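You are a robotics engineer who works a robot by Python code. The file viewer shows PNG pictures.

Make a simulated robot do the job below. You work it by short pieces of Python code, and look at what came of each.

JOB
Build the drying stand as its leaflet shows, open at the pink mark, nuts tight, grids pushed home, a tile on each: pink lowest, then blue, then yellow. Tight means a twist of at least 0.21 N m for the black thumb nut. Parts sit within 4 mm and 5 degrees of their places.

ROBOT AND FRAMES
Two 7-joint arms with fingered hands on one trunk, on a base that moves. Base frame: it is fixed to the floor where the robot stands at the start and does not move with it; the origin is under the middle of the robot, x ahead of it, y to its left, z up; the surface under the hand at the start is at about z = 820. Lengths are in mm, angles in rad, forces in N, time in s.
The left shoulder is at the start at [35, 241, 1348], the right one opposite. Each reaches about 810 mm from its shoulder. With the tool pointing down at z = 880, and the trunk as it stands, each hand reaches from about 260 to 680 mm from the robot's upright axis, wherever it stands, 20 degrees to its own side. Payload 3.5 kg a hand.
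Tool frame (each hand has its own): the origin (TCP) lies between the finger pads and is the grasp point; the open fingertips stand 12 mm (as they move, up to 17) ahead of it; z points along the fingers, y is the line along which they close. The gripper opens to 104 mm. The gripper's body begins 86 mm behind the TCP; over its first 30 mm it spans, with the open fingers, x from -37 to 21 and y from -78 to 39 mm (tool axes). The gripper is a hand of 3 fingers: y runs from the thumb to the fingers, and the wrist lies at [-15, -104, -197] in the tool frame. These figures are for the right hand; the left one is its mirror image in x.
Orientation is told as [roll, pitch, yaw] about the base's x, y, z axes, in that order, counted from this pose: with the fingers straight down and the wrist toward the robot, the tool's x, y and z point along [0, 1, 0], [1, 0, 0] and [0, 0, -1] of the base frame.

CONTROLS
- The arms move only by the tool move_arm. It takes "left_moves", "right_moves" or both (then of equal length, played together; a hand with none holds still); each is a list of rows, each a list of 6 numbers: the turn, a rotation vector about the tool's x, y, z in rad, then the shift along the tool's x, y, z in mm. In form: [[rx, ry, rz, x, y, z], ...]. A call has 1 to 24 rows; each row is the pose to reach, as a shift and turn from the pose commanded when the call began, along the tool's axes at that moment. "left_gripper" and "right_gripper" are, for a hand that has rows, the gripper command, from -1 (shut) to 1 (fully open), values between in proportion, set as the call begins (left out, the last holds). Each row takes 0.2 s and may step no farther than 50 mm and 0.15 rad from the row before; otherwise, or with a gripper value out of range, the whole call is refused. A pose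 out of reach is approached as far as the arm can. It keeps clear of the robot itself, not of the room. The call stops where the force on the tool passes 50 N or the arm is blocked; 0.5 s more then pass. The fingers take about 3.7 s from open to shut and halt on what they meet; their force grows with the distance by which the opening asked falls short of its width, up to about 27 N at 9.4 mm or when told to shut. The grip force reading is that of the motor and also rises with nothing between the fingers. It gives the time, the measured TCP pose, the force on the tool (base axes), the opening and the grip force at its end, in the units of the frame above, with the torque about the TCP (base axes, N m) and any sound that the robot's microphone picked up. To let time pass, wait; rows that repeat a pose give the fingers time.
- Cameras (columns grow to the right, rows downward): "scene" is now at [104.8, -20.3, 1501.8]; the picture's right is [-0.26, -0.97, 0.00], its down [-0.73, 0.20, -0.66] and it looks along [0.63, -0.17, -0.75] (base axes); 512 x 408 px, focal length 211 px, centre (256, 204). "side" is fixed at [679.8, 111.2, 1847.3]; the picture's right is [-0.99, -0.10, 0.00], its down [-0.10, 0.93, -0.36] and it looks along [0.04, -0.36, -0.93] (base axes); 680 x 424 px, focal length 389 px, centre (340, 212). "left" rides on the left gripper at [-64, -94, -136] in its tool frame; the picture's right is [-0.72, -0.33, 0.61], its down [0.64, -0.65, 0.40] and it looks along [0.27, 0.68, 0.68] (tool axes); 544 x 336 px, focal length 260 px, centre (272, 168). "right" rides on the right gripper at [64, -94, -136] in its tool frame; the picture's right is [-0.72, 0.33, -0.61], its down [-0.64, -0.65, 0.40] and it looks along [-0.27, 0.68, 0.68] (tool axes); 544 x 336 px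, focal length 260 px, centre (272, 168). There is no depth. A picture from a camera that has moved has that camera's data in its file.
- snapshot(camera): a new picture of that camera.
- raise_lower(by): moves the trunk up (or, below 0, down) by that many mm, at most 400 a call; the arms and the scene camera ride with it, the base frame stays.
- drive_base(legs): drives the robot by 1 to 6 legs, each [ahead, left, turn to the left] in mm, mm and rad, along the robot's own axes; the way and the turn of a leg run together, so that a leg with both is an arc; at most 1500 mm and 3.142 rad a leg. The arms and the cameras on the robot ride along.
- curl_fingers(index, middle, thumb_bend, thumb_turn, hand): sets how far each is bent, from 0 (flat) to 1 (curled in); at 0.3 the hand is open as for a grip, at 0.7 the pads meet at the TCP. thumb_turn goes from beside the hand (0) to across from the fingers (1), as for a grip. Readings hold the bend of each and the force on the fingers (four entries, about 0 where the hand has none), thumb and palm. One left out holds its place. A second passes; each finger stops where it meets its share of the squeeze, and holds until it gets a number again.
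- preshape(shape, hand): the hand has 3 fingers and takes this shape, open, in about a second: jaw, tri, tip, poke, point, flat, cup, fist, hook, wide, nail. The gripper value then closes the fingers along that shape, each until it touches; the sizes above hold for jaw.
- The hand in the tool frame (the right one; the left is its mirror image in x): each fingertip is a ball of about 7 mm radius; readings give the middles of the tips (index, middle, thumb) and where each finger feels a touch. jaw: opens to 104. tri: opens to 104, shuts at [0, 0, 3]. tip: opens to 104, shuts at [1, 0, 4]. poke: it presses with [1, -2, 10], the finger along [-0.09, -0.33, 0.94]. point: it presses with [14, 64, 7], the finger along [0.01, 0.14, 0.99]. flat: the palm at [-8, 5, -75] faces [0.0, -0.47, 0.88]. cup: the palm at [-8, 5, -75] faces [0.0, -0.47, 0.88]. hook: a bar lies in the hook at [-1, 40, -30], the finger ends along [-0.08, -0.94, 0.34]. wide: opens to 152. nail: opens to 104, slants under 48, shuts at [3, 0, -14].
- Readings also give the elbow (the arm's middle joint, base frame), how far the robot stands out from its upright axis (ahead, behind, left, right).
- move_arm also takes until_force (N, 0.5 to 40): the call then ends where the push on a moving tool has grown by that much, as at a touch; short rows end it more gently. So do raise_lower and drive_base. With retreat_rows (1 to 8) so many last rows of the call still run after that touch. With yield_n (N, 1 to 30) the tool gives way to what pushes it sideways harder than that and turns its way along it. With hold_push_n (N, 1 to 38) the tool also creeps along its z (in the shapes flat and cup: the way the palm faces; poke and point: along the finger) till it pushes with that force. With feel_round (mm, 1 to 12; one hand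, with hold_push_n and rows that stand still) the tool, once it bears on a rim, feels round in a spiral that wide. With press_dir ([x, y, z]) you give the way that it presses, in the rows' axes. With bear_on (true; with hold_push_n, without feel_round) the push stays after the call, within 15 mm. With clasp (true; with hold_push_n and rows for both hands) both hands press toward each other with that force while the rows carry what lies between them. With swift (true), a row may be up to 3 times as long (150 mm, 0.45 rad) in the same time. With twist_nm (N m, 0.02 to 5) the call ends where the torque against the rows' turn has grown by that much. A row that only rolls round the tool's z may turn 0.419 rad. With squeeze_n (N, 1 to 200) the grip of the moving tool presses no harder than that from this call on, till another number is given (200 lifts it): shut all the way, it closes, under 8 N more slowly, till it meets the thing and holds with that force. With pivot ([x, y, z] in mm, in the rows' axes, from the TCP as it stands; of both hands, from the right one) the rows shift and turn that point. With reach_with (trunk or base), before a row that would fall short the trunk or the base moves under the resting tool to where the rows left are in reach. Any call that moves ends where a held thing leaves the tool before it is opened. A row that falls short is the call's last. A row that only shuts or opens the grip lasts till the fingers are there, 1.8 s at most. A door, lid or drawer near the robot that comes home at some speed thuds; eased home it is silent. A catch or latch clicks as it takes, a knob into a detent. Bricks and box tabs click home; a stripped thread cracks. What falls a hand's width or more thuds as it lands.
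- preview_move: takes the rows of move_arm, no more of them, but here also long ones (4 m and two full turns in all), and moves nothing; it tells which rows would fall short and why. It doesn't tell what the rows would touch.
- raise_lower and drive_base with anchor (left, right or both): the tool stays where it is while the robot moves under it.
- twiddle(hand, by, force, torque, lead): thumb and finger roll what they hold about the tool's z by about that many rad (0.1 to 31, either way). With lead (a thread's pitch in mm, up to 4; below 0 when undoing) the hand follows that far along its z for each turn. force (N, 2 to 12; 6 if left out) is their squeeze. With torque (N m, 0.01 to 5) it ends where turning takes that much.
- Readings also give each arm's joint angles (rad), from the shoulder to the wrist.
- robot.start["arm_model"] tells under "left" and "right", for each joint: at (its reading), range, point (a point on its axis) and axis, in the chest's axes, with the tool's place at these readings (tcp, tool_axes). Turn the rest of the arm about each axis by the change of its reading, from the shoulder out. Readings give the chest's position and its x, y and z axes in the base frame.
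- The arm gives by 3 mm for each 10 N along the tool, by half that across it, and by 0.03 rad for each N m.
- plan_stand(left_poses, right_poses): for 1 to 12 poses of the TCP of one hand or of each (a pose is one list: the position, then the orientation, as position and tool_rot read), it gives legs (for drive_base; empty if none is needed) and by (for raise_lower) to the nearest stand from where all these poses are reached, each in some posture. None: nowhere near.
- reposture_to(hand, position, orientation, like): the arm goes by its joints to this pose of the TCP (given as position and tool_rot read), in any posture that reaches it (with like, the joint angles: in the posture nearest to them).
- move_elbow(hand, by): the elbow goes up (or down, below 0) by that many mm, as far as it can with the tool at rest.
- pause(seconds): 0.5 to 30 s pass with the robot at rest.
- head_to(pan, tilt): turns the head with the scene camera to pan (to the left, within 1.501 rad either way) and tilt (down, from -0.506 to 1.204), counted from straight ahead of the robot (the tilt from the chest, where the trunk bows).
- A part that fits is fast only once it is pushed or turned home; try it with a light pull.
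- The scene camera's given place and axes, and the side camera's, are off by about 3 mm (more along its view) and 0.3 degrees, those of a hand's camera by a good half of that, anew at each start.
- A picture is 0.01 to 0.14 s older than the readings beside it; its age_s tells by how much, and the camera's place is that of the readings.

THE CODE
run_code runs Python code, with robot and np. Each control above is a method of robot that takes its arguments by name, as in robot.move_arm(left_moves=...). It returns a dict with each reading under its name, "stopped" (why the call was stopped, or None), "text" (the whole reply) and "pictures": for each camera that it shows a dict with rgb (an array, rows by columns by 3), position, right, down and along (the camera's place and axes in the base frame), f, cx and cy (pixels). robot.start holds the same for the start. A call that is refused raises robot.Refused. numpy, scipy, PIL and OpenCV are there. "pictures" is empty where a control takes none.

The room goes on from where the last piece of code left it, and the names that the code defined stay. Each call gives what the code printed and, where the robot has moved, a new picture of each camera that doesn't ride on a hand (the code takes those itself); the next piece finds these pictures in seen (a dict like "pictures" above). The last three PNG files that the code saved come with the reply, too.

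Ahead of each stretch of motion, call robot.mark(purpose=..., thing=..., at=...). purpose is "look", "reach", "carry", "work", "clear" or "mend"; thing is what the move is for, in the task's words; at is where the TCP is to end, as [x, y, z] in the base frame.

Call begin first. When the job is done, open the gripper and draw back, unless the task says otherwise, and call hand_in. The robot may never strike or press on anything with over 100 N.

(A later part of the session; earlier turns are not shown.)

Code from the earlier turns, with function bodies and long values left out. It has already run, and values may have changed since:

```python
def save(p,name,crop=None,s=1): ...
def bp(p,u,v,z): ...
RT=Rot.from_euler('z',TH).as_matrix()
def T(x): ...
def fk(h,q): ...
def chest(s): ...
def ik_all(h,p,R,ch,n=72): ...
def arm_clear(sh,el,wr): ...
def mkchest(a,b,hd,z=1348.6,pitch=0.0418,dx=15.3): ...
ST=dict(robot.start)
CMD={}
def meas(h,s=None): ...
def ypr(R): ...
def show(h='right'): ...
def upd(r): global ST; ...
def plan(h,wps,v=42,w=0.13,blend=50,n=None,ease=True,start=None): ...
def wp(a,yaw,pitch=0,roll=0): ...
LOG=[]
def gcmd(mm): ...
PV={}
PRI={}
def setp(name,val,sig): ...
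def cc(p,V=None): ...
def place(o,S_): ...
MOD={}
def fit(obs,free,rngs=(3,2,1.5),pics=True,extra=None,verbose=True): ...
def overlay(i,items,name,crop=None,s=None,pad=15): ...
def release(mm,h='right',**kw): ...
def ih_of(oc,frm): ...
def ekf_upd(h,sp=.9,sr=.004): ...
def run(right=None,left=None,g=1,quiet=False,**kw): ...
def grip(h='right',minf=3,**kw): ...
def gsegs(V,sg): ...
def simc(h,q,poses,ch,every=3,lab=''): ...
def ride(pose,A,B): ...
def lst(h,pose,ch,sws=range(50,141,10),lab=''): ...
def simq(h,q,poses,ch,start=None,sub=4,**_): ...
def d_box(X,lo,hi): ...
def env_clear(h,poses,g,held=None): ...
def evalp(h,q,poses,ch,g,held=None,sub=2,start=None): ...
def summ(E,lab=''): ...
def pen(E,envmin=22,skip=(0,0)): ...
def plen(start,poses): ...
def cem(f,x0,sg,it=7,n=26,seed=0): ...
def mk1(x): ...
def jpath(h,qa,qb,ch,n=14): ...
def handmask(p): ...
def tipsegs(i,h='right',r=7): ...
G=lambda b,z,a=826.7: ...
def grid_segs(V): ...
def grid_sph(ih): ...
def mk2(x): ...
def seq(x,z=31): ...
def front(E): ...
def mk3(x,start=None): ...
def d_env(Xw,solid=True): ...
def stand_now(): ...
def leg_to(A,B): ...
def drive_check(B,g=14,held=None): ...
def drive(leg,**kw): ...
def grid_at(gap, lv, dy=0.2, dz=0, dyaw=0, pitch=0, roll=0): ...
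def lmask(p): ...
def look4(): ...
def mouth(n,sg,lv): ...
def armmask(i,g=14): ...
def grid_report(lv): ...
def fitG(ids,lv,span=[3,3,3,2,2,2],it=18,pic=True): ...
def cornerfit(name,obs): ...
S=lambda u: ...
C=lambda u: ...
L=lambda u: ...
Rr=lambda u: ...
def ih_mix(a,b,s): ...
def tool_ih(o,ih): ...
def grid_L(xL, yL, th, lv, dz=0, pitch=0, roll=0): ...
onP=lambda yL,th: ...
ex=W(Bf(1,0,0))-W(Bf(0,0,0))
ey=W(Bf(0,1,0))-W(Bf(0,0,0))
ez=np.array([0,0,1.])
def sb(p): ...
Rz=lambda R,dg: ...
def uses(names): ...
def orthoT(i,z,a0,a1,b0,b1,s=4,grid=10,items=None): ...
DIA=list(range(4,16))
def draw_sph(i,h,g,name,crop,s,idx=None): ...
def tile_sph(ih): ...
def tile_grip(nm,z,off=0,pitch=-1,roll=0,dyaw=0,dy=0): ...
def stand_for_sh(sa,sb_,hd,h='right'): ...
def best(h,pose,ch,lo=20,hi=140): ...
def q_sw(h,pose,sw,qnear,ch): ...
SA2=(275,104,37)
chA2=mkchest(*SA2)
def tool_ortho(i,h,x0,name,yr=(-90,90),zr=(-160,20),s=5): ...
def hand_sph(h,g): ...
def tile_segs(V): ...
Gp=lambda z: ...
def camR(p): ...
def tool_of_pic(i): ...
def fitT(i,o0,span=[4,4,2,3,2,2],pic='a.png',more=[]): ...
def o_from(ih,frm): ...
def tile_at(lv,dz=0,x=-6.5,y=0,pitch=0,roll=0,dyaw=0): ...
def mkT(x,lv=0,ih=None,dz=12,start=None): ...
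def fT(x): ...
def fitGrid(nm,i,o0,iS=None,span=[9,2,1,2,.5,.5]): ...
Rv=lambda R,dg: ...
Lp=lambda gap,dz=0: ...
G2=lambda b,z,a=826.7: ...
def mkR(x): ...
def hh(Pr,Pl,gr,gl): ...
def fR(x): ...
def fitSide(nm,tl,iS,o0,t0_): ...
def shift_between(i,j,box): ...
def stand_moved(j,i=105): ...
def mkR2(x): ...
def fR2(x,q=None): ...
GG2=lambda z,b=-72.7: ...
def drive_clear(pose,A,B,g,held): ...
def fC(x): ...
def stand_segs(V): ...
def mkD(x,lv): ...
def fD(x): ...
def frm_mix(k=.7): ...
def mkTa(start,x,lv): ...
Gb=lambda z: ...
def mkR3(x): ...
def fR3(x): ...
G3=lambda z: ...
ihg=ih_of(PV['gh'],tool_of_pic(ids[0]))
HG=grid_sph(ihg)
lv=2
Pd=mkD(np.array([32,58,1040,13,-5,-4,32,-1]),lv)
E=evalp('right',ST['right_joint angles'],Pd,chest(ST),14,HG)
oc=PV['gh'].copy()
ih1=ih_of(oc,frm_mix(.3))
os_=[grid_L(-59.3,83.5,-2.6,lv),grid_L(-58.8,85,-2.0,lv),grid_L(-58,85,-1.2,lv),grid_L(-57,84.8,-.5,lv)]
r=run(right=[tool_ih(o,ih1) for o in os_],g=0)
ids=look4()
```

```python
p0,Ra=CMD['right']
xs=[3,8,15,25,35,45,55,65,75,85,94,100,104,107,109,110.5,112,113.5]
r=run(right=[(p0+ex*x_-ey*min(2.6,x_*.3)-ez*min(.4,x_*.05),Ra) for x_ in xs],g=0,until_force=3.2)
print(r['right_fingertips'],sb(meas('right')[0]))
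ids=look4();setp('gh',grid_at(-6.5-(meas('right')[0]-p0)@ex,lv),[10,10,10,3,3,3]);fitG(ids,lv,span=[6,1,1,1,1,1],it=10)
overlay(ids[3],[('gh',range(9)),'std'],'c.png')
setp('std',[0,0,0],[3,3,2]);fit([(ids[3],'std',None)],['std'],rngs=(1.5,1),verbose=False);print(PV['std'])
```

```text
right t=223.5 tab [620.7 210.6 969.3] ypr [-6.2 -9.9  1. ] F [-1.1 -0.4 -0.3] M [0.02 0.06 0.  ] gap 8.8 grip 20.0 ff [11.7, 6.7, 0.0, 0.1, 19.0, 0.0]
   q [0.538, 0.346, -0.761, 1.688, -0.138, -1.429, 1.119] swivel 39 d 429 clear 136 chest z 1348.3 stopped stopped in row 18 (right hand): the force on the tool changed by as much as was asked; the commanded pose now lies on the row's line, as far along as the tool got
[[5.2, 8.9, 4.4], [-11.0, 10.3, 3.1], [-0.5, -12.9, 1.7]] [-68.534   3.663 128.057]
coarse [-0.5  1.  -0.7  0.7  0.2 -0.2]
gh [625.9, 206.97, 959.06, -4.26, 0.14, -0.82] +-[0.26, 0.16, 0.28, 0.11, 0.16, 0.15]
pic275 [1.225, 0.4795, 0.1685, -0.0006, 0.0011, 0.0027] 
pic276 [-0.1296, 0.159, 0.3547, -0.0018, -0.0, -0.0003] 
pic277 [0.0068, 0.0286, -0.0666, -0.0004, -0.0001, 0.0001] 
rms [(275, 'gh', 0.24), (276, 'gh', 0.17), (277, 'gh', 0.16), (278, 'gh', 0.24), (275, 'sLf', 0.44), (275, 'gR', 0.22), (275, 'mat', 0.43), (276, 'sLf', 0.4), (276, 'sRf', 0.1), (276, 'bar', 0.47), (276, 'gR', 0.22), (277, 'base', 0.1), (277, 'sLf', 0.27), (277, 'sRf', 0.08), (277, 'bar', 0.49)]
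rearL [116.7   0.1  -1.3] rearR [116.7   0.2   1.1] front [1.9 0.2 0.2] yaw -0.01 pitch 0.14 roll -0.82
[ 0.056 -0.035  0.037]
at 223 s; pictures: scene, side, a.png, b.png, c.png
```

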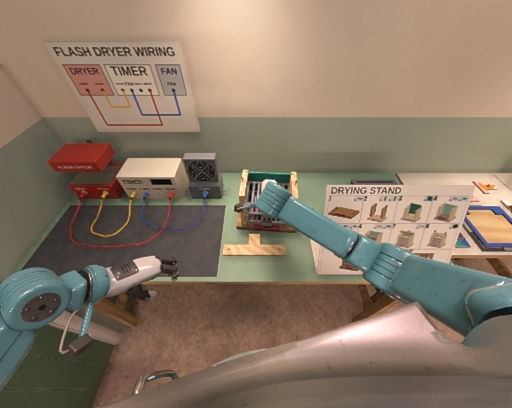

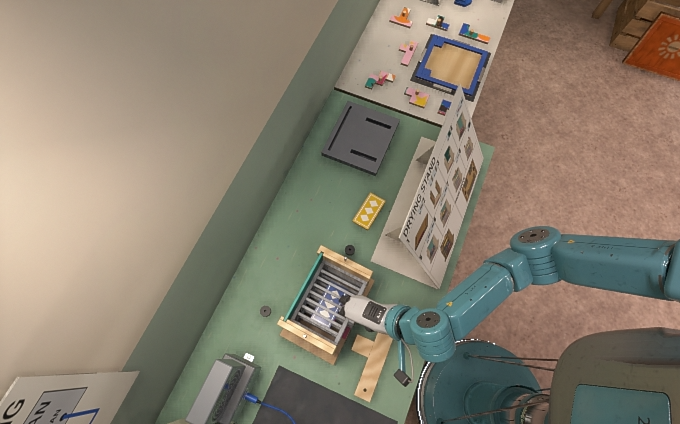

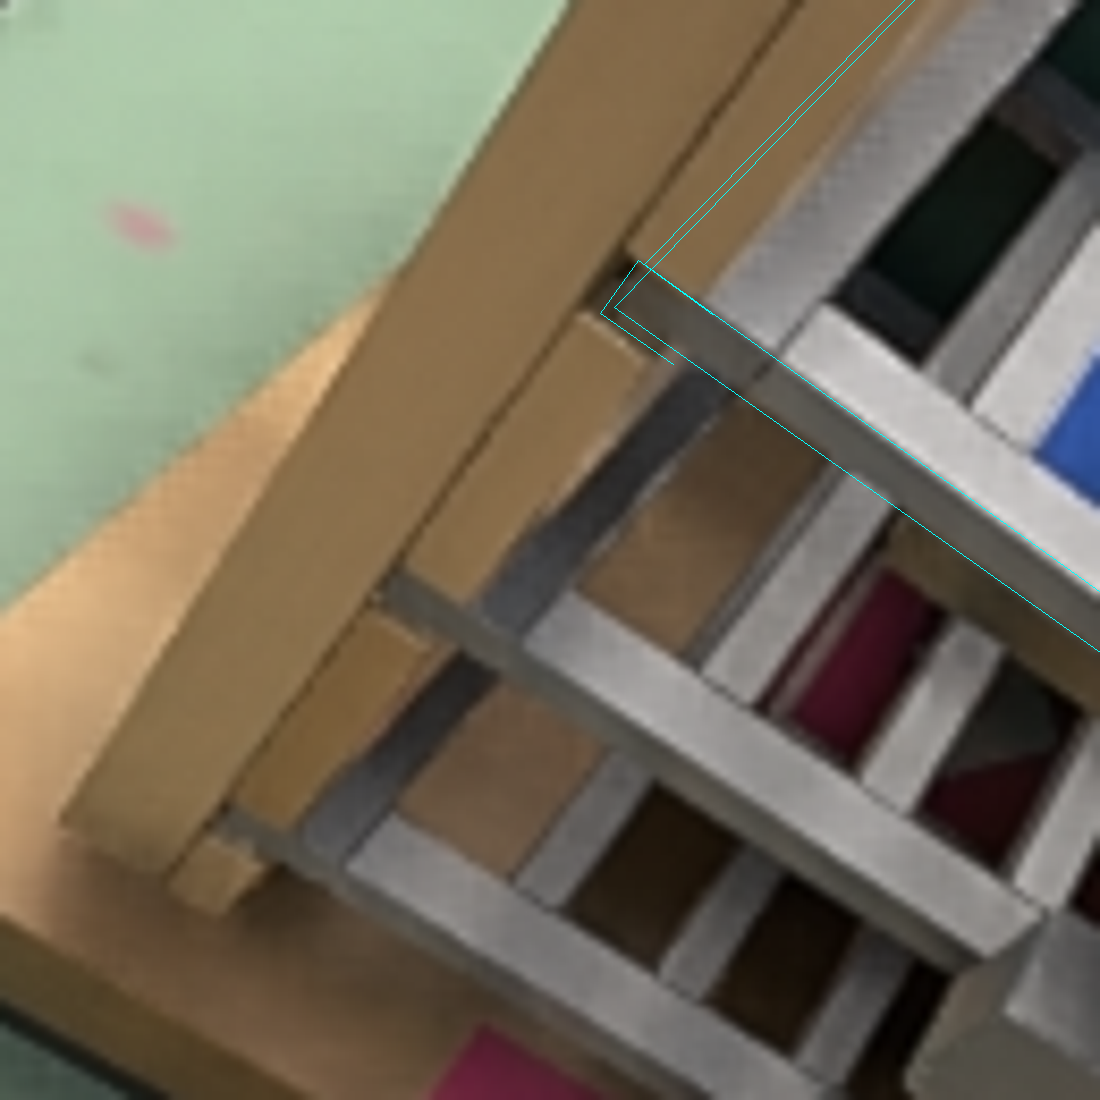

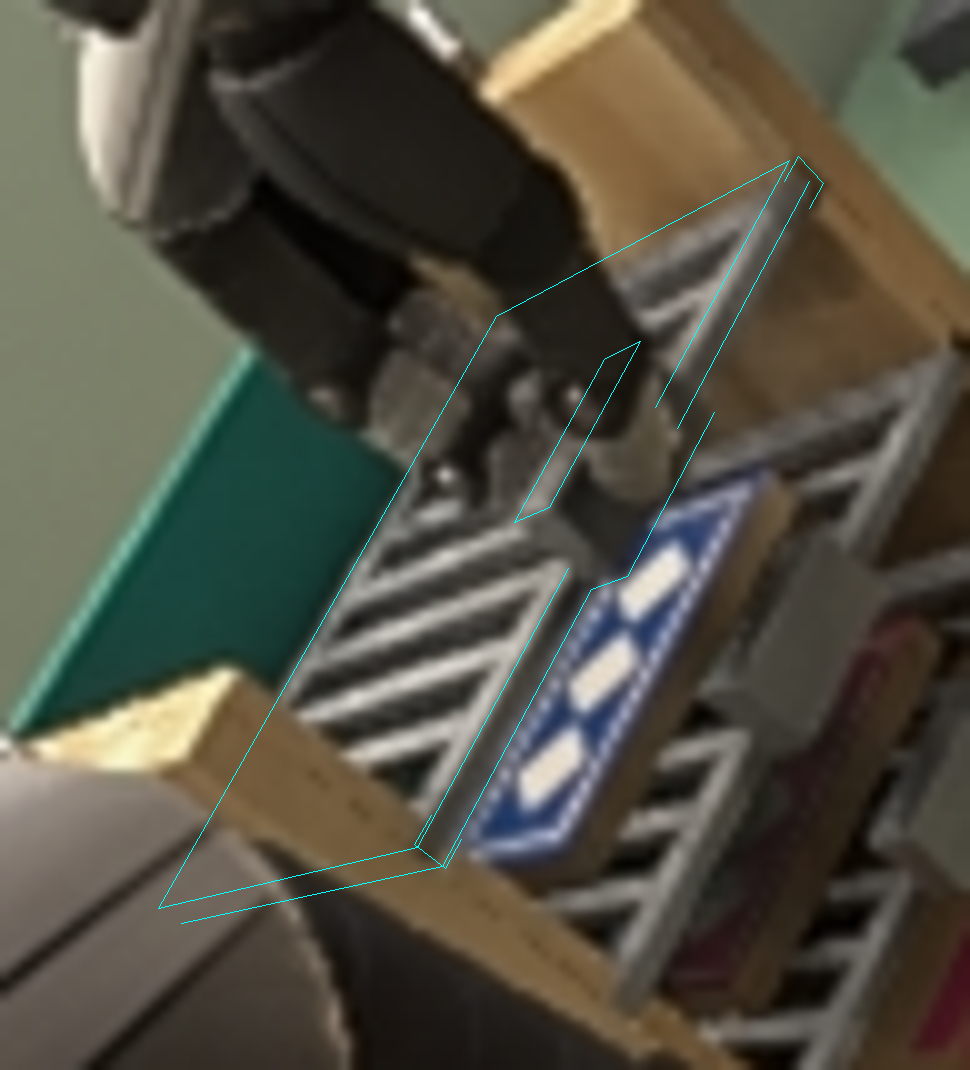

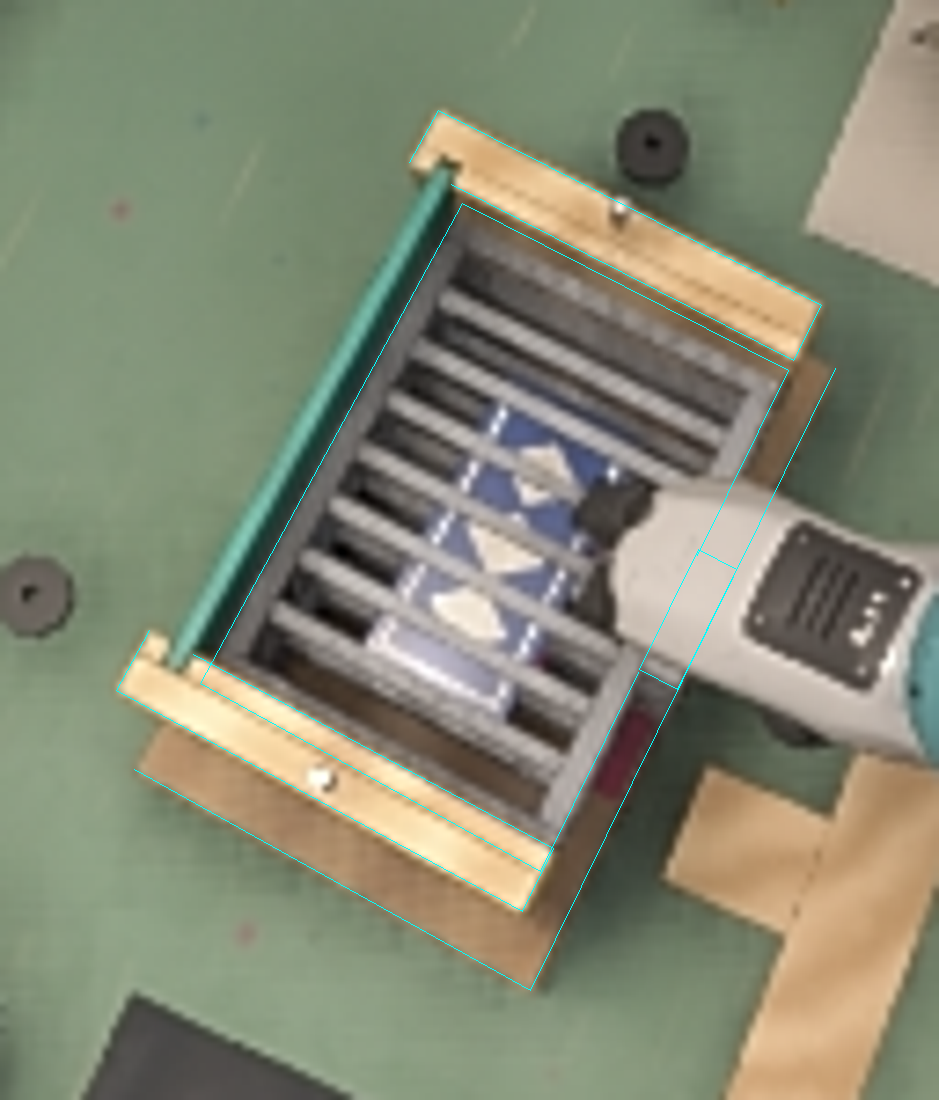

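```python
PV['gC']=PV['gh'].copy();PV['gC'][4:]=0;PV['gC'][2]=841.23+117;PRI['gC']=PRI['gh'];MOD['gC']=lambda V:place(V['gC'],grid_segs(V));GC0=PV['gC'].copy()
setp('yellow',[690,-85,830,-8.2],[5,5,.3,3]);fit([(278,'yellow',DIA),(36,'yellow',DIA),(41,'yellow',DIA)],['yellow'],rngs=(2,1.2,1))
def lst2(h,pose,ch,sws=range(40,161,20),lab=''):
    k=ik_all(h,*pose,ch)
    if k is None: print(lab,'far');return
    print(lab,'d %.0f'%k['d'])
    for sw in sws:
        for x in k['sol']:
            if abs(x[3]-sw)<2.4: print('   ',sw,np.round(x[0],2),'m %.2f clear %d'%(x[1],arm_clear(k['sh'],x[2],k['wr'])),np.round(T(x[2])))
Gy=lambda z:tile_grip('yellow',z,off=-1,dyaw=180,pitch=-.4)
ihy=ih_of(PV['yellow'],Gy(832.8));PLy=lambda dz=0,**k:tool_ih(tile_at(2,dz,**k),ihy)
print(ypr(PLy()[1]))
for st in [SA2,(240,60,30),(230,20,25)]:
    ch=mkchest(*st);print(st,np.round(T(fk('right',np.zeros(7))[2][1]@ch[1].T+ch[0])))
    lst2('right',Gy(832.8),ch,lab='pick');lst2('right',PLy(),ch,lab='place')
S_=hand_sph('right',62)
for P_ in (Gy(832.8),PLy()): print(np.round(d_env(P_[0]+S_[:,:3]@P_[1].T)-S_[:,3]))
```

```text
yellow [690.7, -84.97, 829.86, -8.19] +-[0.3, 0.27, 0.27, 0.43]
pic36 [0.3244, 0.1117, 0.103, -0.0006, 0.0014, 0.0003] 
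pic41 [0.4184, -0.0644, 0.0899, 0.0001, 0.0017, 0.0005] 
rms [(278, 'yellow', 0.1), (36, 'yellow', 0.09), (41, 'yellow', 0.1)]
[175.742  -0.4     0.   ]
(275, 104, 37) [ 448.  -67. 1348.]
pick d 473
    40 [-0.05  0.51  0.18  1.45  0.89 -2.   -2.51] m 0.00 clear -49 [ 542. -186. 1086.]
    40 [-0.05  0.51  0.18  1.45 -2.25  2.    0.63] m 0.00 clear -49 [ 542. -186. 1086.]
    60 [-0.07  0.73 -0.08  1.45  1.19 -1.8  -2.38] m 0.21 clear -28 [ 571. -224. 1120.]
    60 [-0.07  0.73 -0.08  1.45 -1.95  1.8   0.76] m 0.21 clear -28 [ 571. -224. 1120.]
    80 [ 0.01  0.95 -0.41  1.45  1.45 -1.57 -2.32] m 0.44 clear 5 [ 608. -244. 1162.]
    80 [ 0.01  0.95 -0.41  1.45 -1.69  1.57  0.82] m 0.44 clear 5 [ 608. -244. 1162.]
    100 [ 0.28  1.12 -0.91  1.45  1.7  -1.33 -2.33] m 0.68 clear 59 [ 648. -244. 1205.]
    100 [ 0.28  1.12 -0.91  1.45 -1.44  1.33  0.82] m 0.68 clear 59 [ 648. -244. 1205.]
    120 [ 0.81  1.19 -1.67  1.45  1.98 -1.1  -2.39] m 0.61 clear 102 [ 686. -224. 1246.]
    120 [ 0.81  1.19 -1.67  1.45 -1.16  1.1   0.75] m 0.89 clear 102 [ 686. -224. 1246.]
    140 [ 1.29  1.09 -2.38  1.45  2.32 -0.9  -2.55] m 0.19 clear 124 [ 717. -186. 1278.]
    140 [ 1.29  1.09 -2.38  1.45 -0.82  0.9   0.59] m 0.19 clear 124 [ 717. -186. 1278.]
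place d 474
    40 [ 0.67  0.4  -0.6   1.44  1.31 -1.95 -1.72] m 0.06 clear 7 [ 659.  -36. 1132.]
    40 [ 0.67  0.4  -0.6   1.44 -1.83  1.95  1.42] m 0.06 clear 7 [ 659.  -36. 1132.]
    60 [ 0.85  0.56 -0.96  1.44  1.58 -1.71 -1.69] m 0.29 clear 62 [ 696.  -55. 1174.]
    60 [ 0.85  0.56 -0.96  1.44 -1.56  1.71  1.45] m 0.29 clear 62 [ 696.  -55. 1174.]
    80 [ 1.09  0.65 -1.37  1.44  1.83 -1.48 -1.72] m 0.53 clear 118 [ 725.  -58. 1225.]
    80 [ 1.09  0.65 -1.37  1.44 -1.31  1.48  1.42] m 0.53 clear 118 [ 725.  -58. 1225.]
    100 [ 1.37  0.64 -1.8   1.44  2.11 -1.26 -1.82] m 0.75 clear 170 [ 742.  -44. 1279.]
    100 [ 1.37  0.64 -1.8   1.44 -1.03  1.26  1.32] m 0.75 clear 170 [ 742.  -44. 1279.]
    120 [ 1.61  0.55 -2.21  1.44  2.43 -1.07 -1.98] m 0.35 clear 190 [ 746.  -15. 1331.]
    120 [ 1.61  0.55 -2.21  1.44 -0.71  1.07  1.16] m 0.35 clear 190 [ 746.  -15. 1331.]
    140 [ 1.78  0.39 -2.56  1.44  2.81 -0.96 -2.23] m 0.01 clear 201 [ 736.   25. 1372.]
    140 [ 1.78  0.39 -2.56  1.44 -0.33  0.96  0.91] m 0.01 clear 201 [ 736.   25. 1372.]
(240, 60, 30) [ 391. -131. 1348.]
pick d 518
    40 [ 0.34  0.51 -0.22  1.15  0.95 -1.92 -2.47] m 0.09 clear -48 [ 553. -201. 1102.]
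    40 [ 0.34  0.51 -0.22  1.15 -2.19  1.92  0.67] m 0.09 clear -48 [ 553. -201. 1102.]
    60 [ 0.42  0.68 -0.56  1.15  1.26 -1.75 -2.38] m 0.26 clear -23 [ 578. -227. 1130.]
    60 [ 0.42  0.68 -0.56  1.15 -1.88  1.75  0.77] m 0.26 clear -23 [ 578. -227. 1130.]
    80 [ 0.6   0.81 -0.98  1.15  1.56 -1.55 -2.35] m 0.45 clear 8 [ 606. -239. 1164.]
    80 [ 0.6   0.81 -0.98  1.15 -1.59  1.55  0.8 ] m 0.45 clear 8 [ 606. -239. 1164.]
    100 [ 0.85  0.87 -1.47  1.15  1.85 -1.36 -2.37] m 0.63 clear 50 [ 634. -235. 1201.]
    100 [ 0.85  0.87 -1.47  1.15 -1.29  1.36  0.77] m 0.65 clear 50 [ 634. -235. 1201.]
    120 [ 1.13  0.84 -1.98  1.15  2.16 -1.18 -2.46] m 0.54 clear 84 [ 659. -216. 1235.]
    120 [ 1.13  0.84 -1.98  1.15 -0.98  1.18  0.68] m 0.59 clear 84 [ 659. -216. 1235.]
    140 [ 1.34  0.74 -2.42  1.15  2.52 -1.04 -2.61] m 0.14 clear 102 [ 677. -183. 1262.]
    140 [ 1.34  0.74 -2.42  1.15 -0.62  1.04  0.53] m 0.14 clear 102 [ 677. -183. 1262.]
place d 553
    40 [ 0.98  0.11 -0.76  0.84  1.24 -1.89 -1.99] m 0.12 clear 32 [ 619.  -13. 1187.]
    40 [ 0.98  0.11 -0.76  0.84 -1.91  1.89  1.15] m 0.12 clear 32 [ 619.  -13. 1187.]
    60 [ 1.09  0.19 -1.1   0.84  1.56 -1.74 -1.96] m 0.26 clear 59 [ 638.  -24. 1210.]
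    60 [ 1.09  0.19 -1.1   0.84 -1.58  1.74  1.18] m 0.26 clear 59 [ 638.  -24. 1210.]
    80 [ 1.23  0.23 -1.45  0.84  1.87 -1.6  -1.98] m 0.41 clear 91 [ 653.  -26. 1238.]
    80 [ 1.23  0.23 -1.45  0.84 -1.27  1.6   1.16] m 0.41 clear 91 [ 653.  -26. 1238.]
    100 [ 1.37  0.22 -1.8   0.84  2.19 -1.47 -2.05] m 0.54 clear 122 [ 661.  -19. 1268.]
    100 [ 1.37  0.22 -1.8   0.84 -0.95  1.47  1.09] m 0.54 clear 122 [ 661.  -19. 1268.]
    120 [ 1.49  0.17 -2.15  0.84  2.53 -1.36 -2.15] m 0.34 clear 149 [ 662.   -5. 1297.]
    120 [ 1.49  0.17 -2.15  0.84 -0.62  1.36  0.99] m 0.42 clear 149 [ 662.   -5. 1297.]
    140 [ 1.6   0.07 -2.48  0.84 -0.27  1.3   0.85] m 0.09 clear 160 [ 655.   16. 1320.]
(230, 20, 25) [ 364. -183. 1348.]
pick d 547
    40 [ 0.59  0.4  -0.47  0.9   0.98 -1.85 -2.46] m 0.16 clear -32 [ 561. -206. 1119.]
    40 [ 0.59  0.4  -0.47  0.9  -2.16  1.85  0.68] m 0.16 clear -32 [ 561. -206. 1119.]
    60 [ 0.69  0.51 -0.83  0.9   1.31 -1.7  -2.4 ] m 0.30 clear -13 [ 581. -224. 1141.]
    60 [ 0.69  0.51 -0.83  0.9  -1.84  1.7   0.75] m 0.30 clear -13 [ 581. -224. 1141.]
    80 [ 0.83  0.59 -1.22  0.9   1.62 -1.55 -2.38] m 0.46 clear 11 [ 603. -231. 1168.]
    80 [ 0.83  0.59 -1.22  0.9  -1.52  1.55  0.76] m 0.46 clear 11 [ 603. -231. 1168.]
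    100 [ 1.01  0.61 -1.64  0.9   1.93 -1.39 -2.41] m 0.59 clear 42 [ 622. -227. 1196.]
    100 [ 1.01  0.61 -1.64  0.9  -1.21  1.39  0.73] m 0.62 clear 42 [ 622. -227. 1196.]
    120 [ 1.18  0.57 -2.05  0.9   2.27 -1.25 -2.49] m 0.51 clear 69 [ 638. -210. 1223.]
    120 [ 1.18  0.57 -2.05  0.9  -0.88  1.25  0.65] m 0.51 clear 69 [ 638. -210. 1223.]
    140 [ 1.31  0.48 -2.44  0.9   2.62 -1.15 -2.62] m 0.13 clear 82 [ 649. -185. 1245.]
    140 [ 1.31  0.48 -2.44  0.9  -0.52  1.15  0.52] m 0.13 clear 82 [ 649. -185. 1245.]
place far
[168. 151. 168. 152. 147. 141. 138. 135. 136. 127. 142. 153. 165. 162. 168. 147. 104. 152. 165.]
[ 63.  60.  13.  58.  56.  55.  52.  59.  56.  63.  58.  65.   0.  10.  38.  87. 113.  98. 111.]
at 223 s; pictures: none, as the robot has not moved
```

```python
SBn=stand_now();p0,Ra=CMD['right']
def mkY(x):
    QB=wp([x[0],x[1],x[2]],x[3],x[4],x[5])
    P1=plan('right',[(p0+ez*30,Ra),wp([620,205,1045],15,-7,0),QB],blend=[20,40],v=38,w=.125)
    QA=ride(QB,SBn,SA2)
    P2=plan('right',[wp(x[6:9],x[9],x[10],x[11]),Gy(905),Gy(850)],start=QA,blend=[80,40],v=38,w=.125)
    return QB,P1,QA,P2
def evY(x,verbose=False):
    QB,P1,QA,P2=mkY(x)
    E1=evalp('right',ST['right_joint angles'],P1,chest(ST),62)
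    s=q_sw('right',QB,x[12],E1['q'][-1],chest(ST))
    E2=evalp('right',s[0],P2+[Gy(832)],chA2,62,start=QA);dc=drive_clear(QB,SBn,SA2,62,None)
    if verbose: summ(E1,'lift');summ(E2,'down');print('drive',dc);return s[2][2]-(fk('right',E1['q'][-1])[2][3]@chest(ST)[1].T+chest(ST)[0])[2]
    return pen(E1,25)+pen(E2,25)+.3*max(0,50-E2['cl'].min())+.5*max(0,25-dc)+plen(CMD['right'],P1)+plen(QA,P2)+60*max(0,E2['q'][:,1].max()-1.36)
def fY(x):
    try: return evY(x)
    except Exception: return 1e3
XY=cem(fY,[645,150,1062,70,0,0, 740,40,1050,145,0,0, 85],[10,12,6,6,4,4,15,20,8,8,5,5,6],it=7)
up=evY(XY,True);print(up)
```

```text
cem 20.1 [ 629.  137. 1064.   61.   -4.    1.  749.   42. 1043.  133.   -7.    8.   83.]
lift n=12 sw 38..56 dmax 442 leaf 102 env 41 margin 0.53 q6max -1.12 sing2 0.77 maxdq 0.19 [ 0.76  0.8  -0.61  1.62  1.27 -1.16 -0.35]
down n=17 sw 85..114 dmax 473 leaf 94 env 28 margin 0.63 q6max -0.81 sing2 0.22 maxdq 0.21 [ 0.65  1.18 -1.45  1.44  1.91 -1.16 -2.37]
drive 27.278551230727807
86.29546477919598
at 223 s; pictures: none, as the robot has not moved
```

```python
QB,P1,QA,P2=mkY(XY)
robot.mark(purpose='clear',thing='third grid',at=(p0+ez*30).tolist())
release(26)
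robot.mark(purpose='reach',thing='yellow tile',at=Gy(833)[0].tolist())
r=run(right=P1,right_gripper=gcmd(62))
r=upd(robot.move_elbow(hand='right',by=75));show();ekf_upd('right')
leg,cl=drive_check(SA2,62);assert cl>18
drive(leg);x=XY
P2=plan('right',[wp(x[6:9],x[9],x[10],x[11]),Gy(905),Gy(850)],blend=[80,40],v=38,w=.125)
E=evalp('right',ST['right_joint angles'],P2+[Gy(832)],chest(ST),62);summ(E);assert E['env'].min()>18 and E['cl'].min()>40 and E['q'][:,1].max()<1.46
r=run(right=P2)
ids=look4();print(r['right_fingertips'],r['right_bend'])
oy=PV['yellow'].copy();oy[3]+=180
ihx=fitT(ids[0],list(oy)+[0,0])
print([np.round(ihx[1].T@(np.array(tp)-ihx[0]),1).tolist() for tp in ST['right_fingertips']],T(meas('right')[0]-CMD['right'][0]))
overlay(ids[3],[('gC',range(9)),'std'],'c.png')
```

```text
right t=224.8 tab [620.7 211.  969.5] ypr [ -6.2 -10.    1. ] F [-0.7 -0.2  0.1] M [ 0.01  0.01 -0.01] gap 26.2 grip 0.0 ff [0.0, 0.1, 0.1, 0.1, 0.0, 0.0]
   q [0.538, 0.344, -0.761, 1.688, -0.14, -1.429, 1.119] swivel 39 d 429 clear 136 chest z 1348.3 stopped None
right t=227.6 tab [ 629.9  137.2 1063.7] ypr [61.  -4.1  1.2] F [-0.1  0.3  0. ] M [ 0.02  0.02 -0.01] gap 60.9 grip 0.1 ff [0.0, 0.1, 0.0, 0.1, 0.0, 0.0]
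   q [0.756, 0.785, -0.593, 1.609, 1.26, -1.169, -0.361] swivel 55 d 444 clear 103 chest z 1348.3 stopped None
right t=228.8 tab [ 629.6  137.7 1063.2] ypr [60.8 -4.   1.2] F [-0.6  1.   0.2] M [-0.01 -0.03  0.  ] gap 60.9 grip 0.0 ff [0.0, 0.1, 0.1, 0.0, 0.0, 0.0]
   q [1.119, 0.976, -1.19, 1.613, 1.506, -0.853, -0.284] swivel 80 d 443 clear 103 chest z 1348.5 stopped None
drive [ 59.4 239.8  15. ] -> (275, 104, 37) [ 135.03 -217.96    0.38] {'right': 27, 'left': 169, 'arm': 103}
stand [278.2 104.   37.8] None
right t=231.0 tab [ 843.1  230.1 1062.5] ypr [83.5 -4.   1.3] F [-0.2 -0.6 -0.3] M [-0.02 -0.02 -0.02] gap 60.9 grip 0.0 ff [0.1, 0.1, 0.1, 0.0, 0.0, 0.0]
   q [1.117, 0.976, -1.187, 1.611, 1.508, -0.855, -0.286] swivel 80 d 444 clear 157 chest z 1348.9 stopped None
 n=16 sw 80..112 dmax 469 leaf 92 env 28 margin 0.65 q6max -0.87 sing2 0.20 maxdq 0.21 [ 0.53  1.2  -1.31  1.46  1.86 -1.17 -2.35]
right t=234.5 tab [690.5 -85.5 849.7] ypr [172.2  -0.5  -0. ] F [ 0.1 -0.5 -1.1] M [ 0.01 -0.01  0.02] gap 60.9 grip 0.0 ff [0.1, 0.1, 0.2, 0.0, 0.0, 0.1]
   q [0.529, 1.239, -1.279, 1.529, 1.859, -1.197, -2.325] swivel 112 d 459 clear 99 chest z 1348.8 stopped None
[[5.7, 38.2, 4.3], [-10.6, 37.9, 4.5], [0.0, -39.6, 2.5]] [0.46, 0.46, 0.48, 1.0]
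coarse [ 0.3 -1.3 -0.1  0.2  0.3  0.7]
tile [691.  -86.1 829.9 172.    0.7   0. ] stand [  23.6 -287.   -11.4] in hand [-0.8 -0.9 19.8] [ 0.   1.3 -0.3]
[[38.7, 6.7, 16.4], [38.5, -9.6, 16.1], [-39.1, 0.7, 16.4]] [-0.177  0.256 -0.142]
at 235 s; pictures: scene, side, a.png, c.png
```

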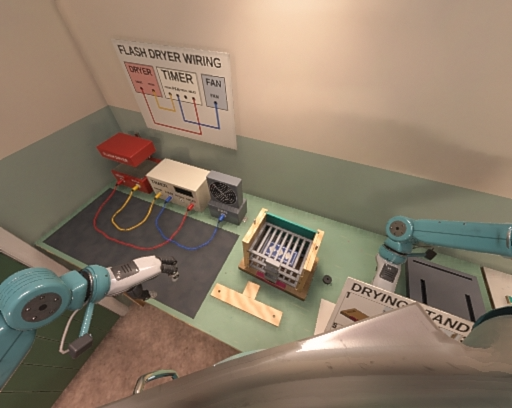

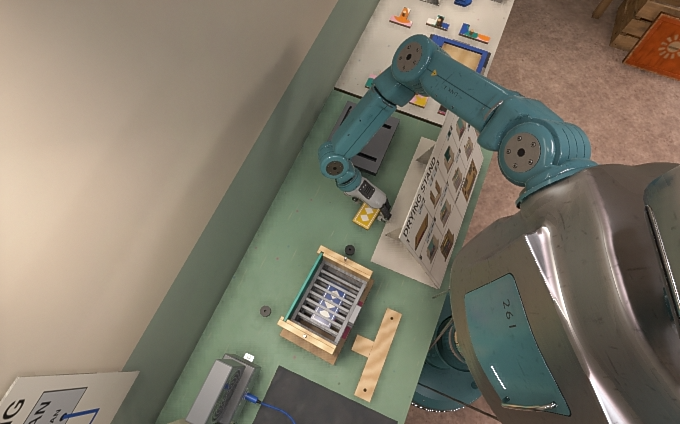

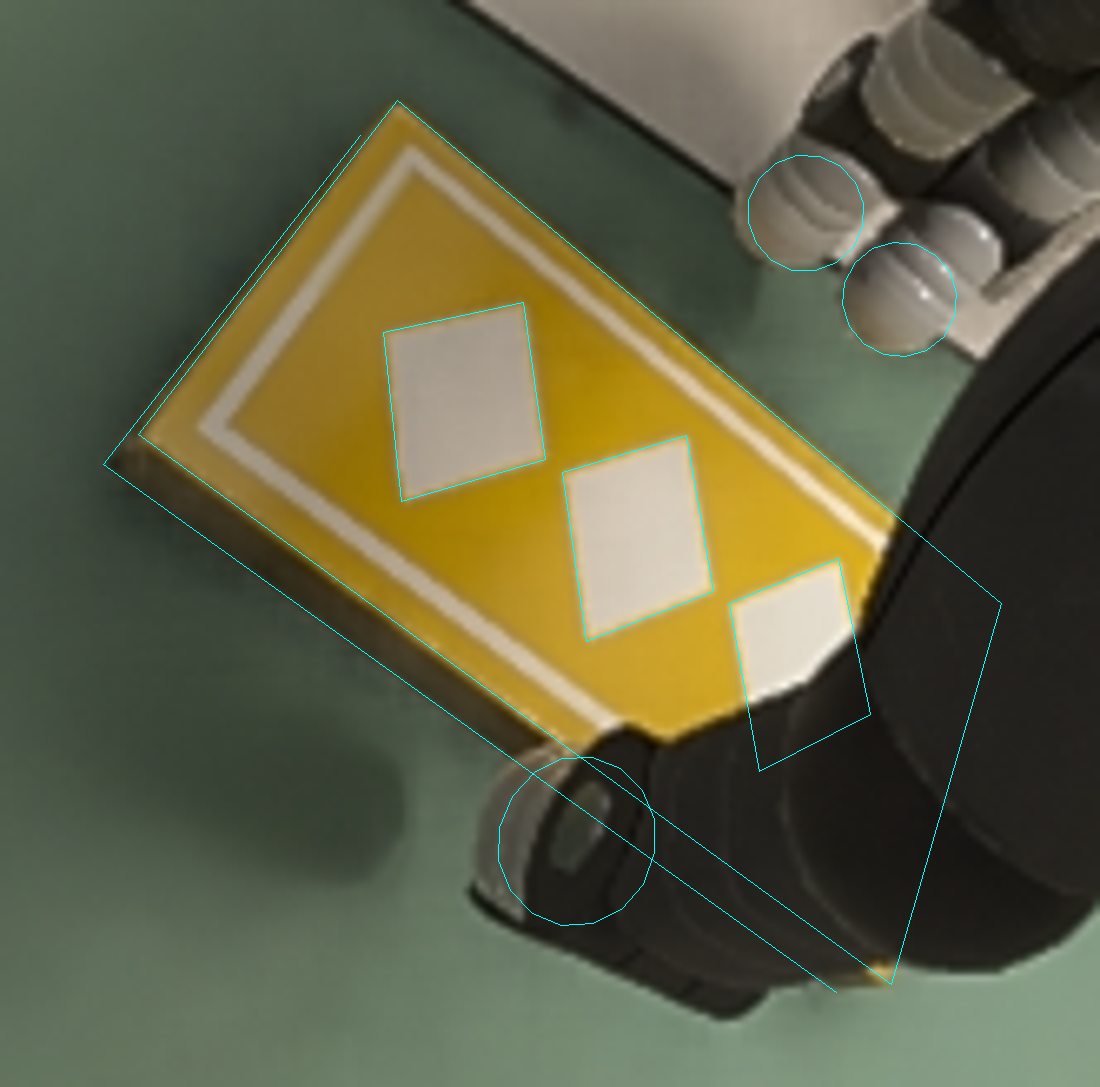

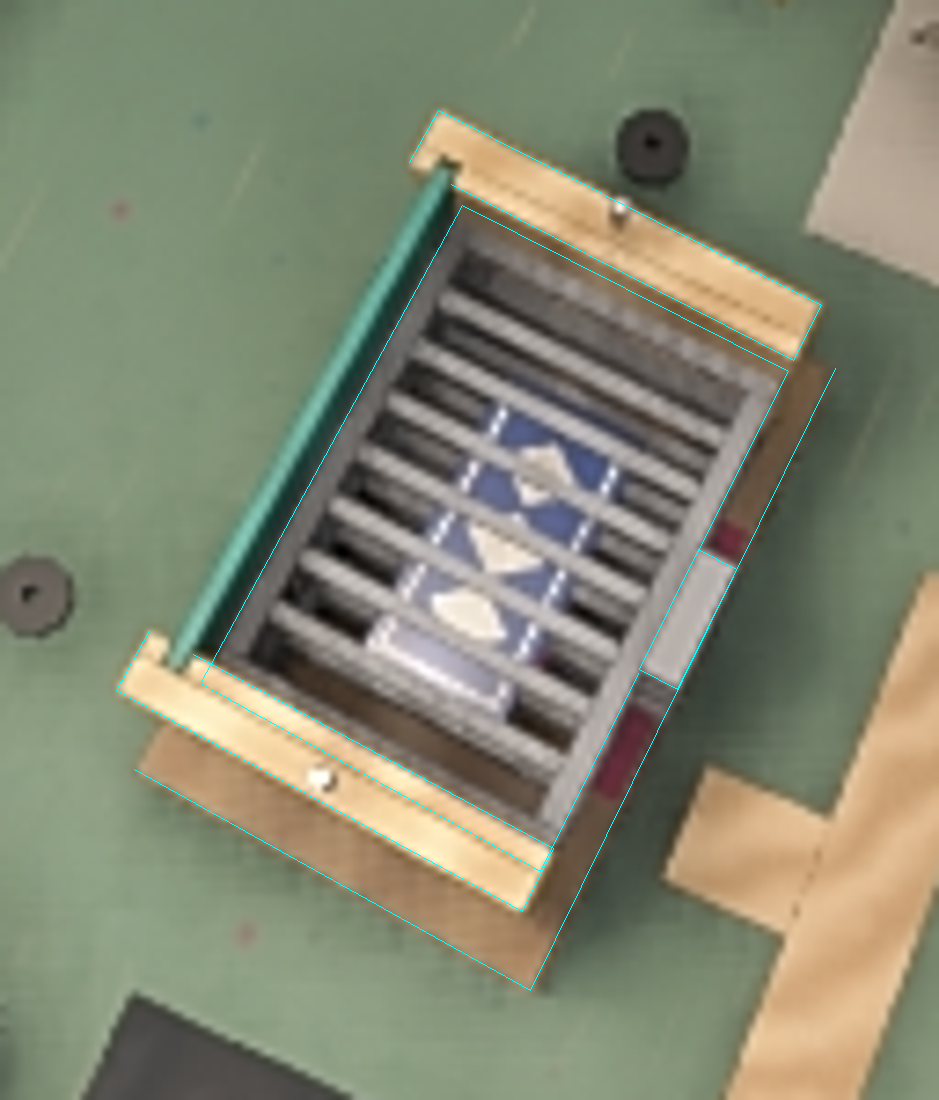

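```python
X=T(bp(cc(LOG[109]),260+752/6,230+32/6,824));print('strut foot',X)
S_=hand_sph('right',61);P_=Gy(833);K=(P_[0]+S_[:,:3]@P_[1].T)@RT;print(np.round(K[[4,6,8]]))
assert K[6,1]+9<X[1]-8
Gy=lambda z:tile_grip('yellow',z,off=-1.5,dyaw=180,pitch=-.4)
r=run(right=[Gy(846),Gy(841),Gy(836),Gy(832.8)],until_force=3)
assert not r['stopped']
grip(squeeze_n=8,minf=4)
p0,Ra=CMD['right']
robot.mark(purpose='carry',thing='yellow tile',at=PLy()[0].tolist())
r=run(right=[(p0+ez*z_,Ra) for z_ in (4,12,24,34)]);print(r['right_fingertips'],r.get('right_touch'))
ids=look4();oy[2]=864;ihy2=fitT(ids[0],list(oy)+[0,0])
```

```text
strut foot [624.181 -37.426 824.   ]
[[643. -65. 843.]
 [638. -61. 862.]
 [654. -63. 891.]]
right t=235.7 tab [690.  -84.8 832.9] ypr [172.1  -0.5   0. ] F [-0.3 -0.3  0.3] M [-0.01  0.01 -0.01] gap 60.9 grip 0.1 ff [0.0, 0.1, 0.0, 0.0, 0.0, 0.0]
   q [0.513, 1.197, -1.283, 1.47, 1.854, -1.183, -2.349] swivel 112 d 469 clear 92 chest z 1348.8 stopped None
right t=237.1 tab [690.  -84.9 833. ] ypr [172.1  -0.4   0. ] F [0.  0.3 0.5] M [ 0.02 -0.02  0.02] gap 45.6 grip 7.6 ff [4.7, 2.9, 0.0, 0.1, 7.5, 0.0]
   q [0.513, 1.197, -1.283, 1.471, 1.852, -1.183, -2.349] swivel 112 d 469 clear 92 chest z 1348.8 stopped None
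   tips [[6.1, 28.9, 3.4], [-11.5, 30.3, 4.5], [-0.7, -31.4, 3.1]] touch [[6.3, 23.3, 3.8], [-10.7, 24.0, 4.3], [0.4, -26.0, 3.2]]
right t=238.4 tab [691.2 -84.3 866.3] ypr [172.1  -0.4   0. ] F [-0.6 -0.6  0.4] M [-0.03 -0.01  0.02] gap 45.0 grip 8.2 ff [5.0, 2.8, 0.0, 0.0, 7.7, 0.0]
   q [0.534, 1.279, -1.258, 1.588, 1.861, -1.215, -2.292] swivel 111 d 448 clear 106 chest z 1348.7 stopped None
[[6.1, 28.9, 3.4], [-10.5, 29.5, 4.1], [-0.5, -32.3, 2.8]] [[4.9, 23.6, 3.5], [-10.7, 24.2, 3.7], [0.3, -26.1, 3.5]]
coarse [ 2.1  0.4  0.3 -0.3 -0.2  0.3]
tile [692.2 -84.  863.3 171.4   0.5   0. ] stand [  24.6 -284.8   22.1] in hand [-0.8 -1.6  3.5] [ 0.   0.9 -0.7]
at 238 s; pictures: scene, side, a.png
```

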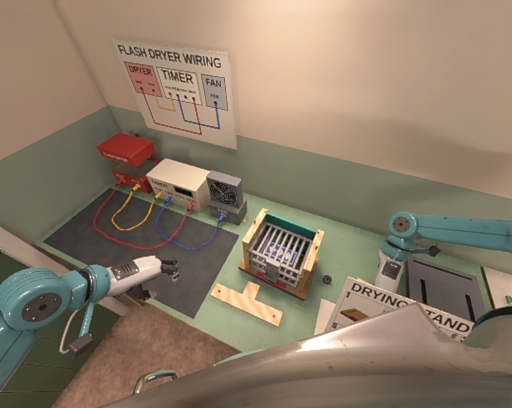

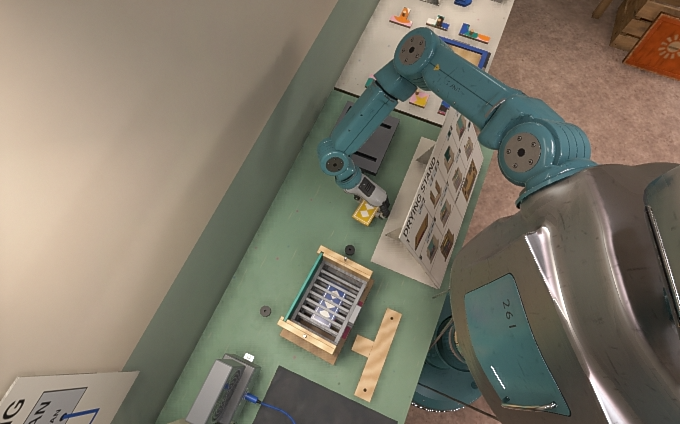

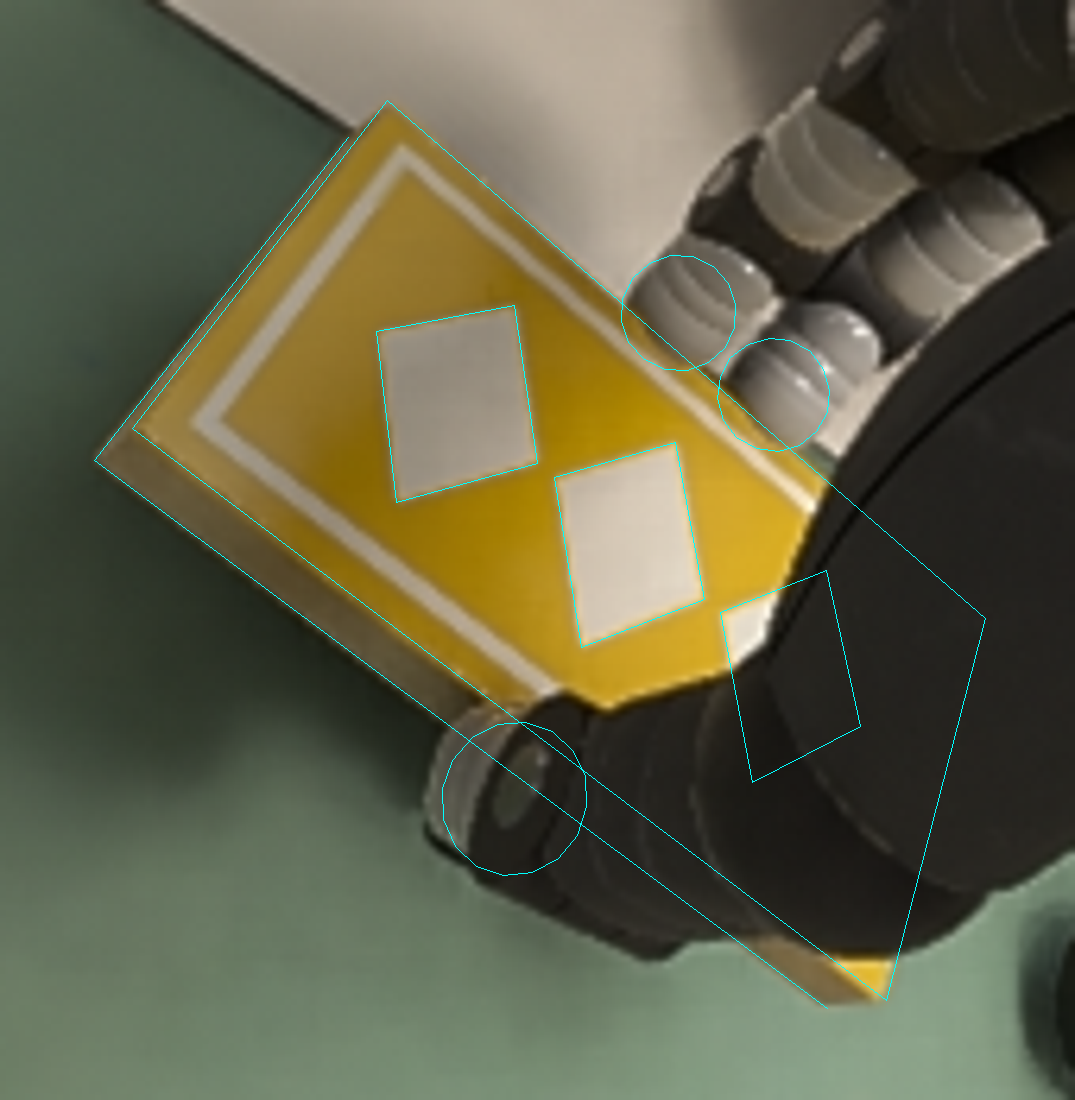

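```python
iht=ihy2;HT=tile_sph(iht);p0,Ra=CMD['right']
TY=lambda dz,x=-6.3,y=0.4:tool_ih(tile_at(2,dz,x=x,y=y,dyaw=180,pitch=.7),iht)
def mkYc(x): return plan('right',[wp(x[0:3],x[3],x[4],x[5]),TY(x[6],x=-10,y=x[7]),TY(9,x=-8)],blend=[70,45],v=32,w=.1)
def fYc(x):
    B=mkYc(x);E=evalp('right',ST['right_joint angles'],B,chest(ST),50,HT)
    return pen(E,24,(0,6))+plen(CMD['right'],B)+60*max(0,E['q'][:,1].max()-1.38)+.2*np.clip(abs(x[4:6])-5,0,None).sum()
XYc=cem(fYc,[725,10,1065,170,0,0,95,0],[12,12,8,4,3,3,6,3],it=7)
B_=mkYc(XYc);E=evalp('right',ST['right_joint angles'],B_,chest(ST),50,HT);summ(E);print(np.round(E['env']))
assert E['env'][:-6].min()>18 and E['q'][:,1].max()<1.45
r=run(right=B_)
ids=look4();iht=fitT(ids[0],o_from(iht,tool_of_pic(ids[0])),pic=None)
overlay(ids[0],[('th',range(18)),('gC',range(30))],'a.png',crop=(60,40,400,336));print(sb(CMD['right'][0]),sb(meas('right')[0]),sb(tool_of_pic(ids[0])[0]))
overlay(ids[3],[('th',range(16)),('gC',range(9))],'b.png');overlay(ids[1],[('th',range(16)),('gC',range(9))],'c.png')
```

```text
cem 11.0 [ 717.   22. 1065.  169.    2.   -2.   93.   -4.]
 n=16 sw 109..72 dmax 462 leaf 103 env 9 margin 0.35 q6max -1.23 sing2 0.20 maxdq 0.11 [ 0.99  0.65 -1.19  1.5   1.74 -1.57 -1.67]
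[103. 102.  99.  94.  89.  83.  78.  74.  71.  68.  60.  53.  46.  39.  30.  26.  25.  27.  27.  27.  27.  27.  27.  26.  24.  29.  28.  26.  20.  11.  10.
  10.]
  off by [-0.898 -2.534 -0.357]
right t=242.0 tab [678.2 199.7 980.4] ypr [176.2  -0.3  -0.1] F [ 0.4 -1.  -0.5] M [ 0.01  0.03 -0.03] gap 45.2 grip 7.4 ff [4.9, 2.8, 0.0, 0.1, 7.6, 0.1]
   q [0.991, 0.665, -1.199, 1.522, 1.745, -1.559, -1.66] swivel 73 d 460 clear 105 chest z 1347.8 stopped None
coarse [ 0.3  0.   0.2  0.6 -1.   1. ]
tile [679.6 199.4 977.1 176.    0.1   0.1] stand [ -8.9  -3.1 135.9] in hand [-0.8 -1.7  3.4] [ 0.3  0.4 -0.3]
[ -9.793  -1.105 139.508] [-10.308  -2.997 139.191] [-10.56   -3.972 139.256]
at 242 s; pictures: scene, side, a.png, b.png, c.png
```

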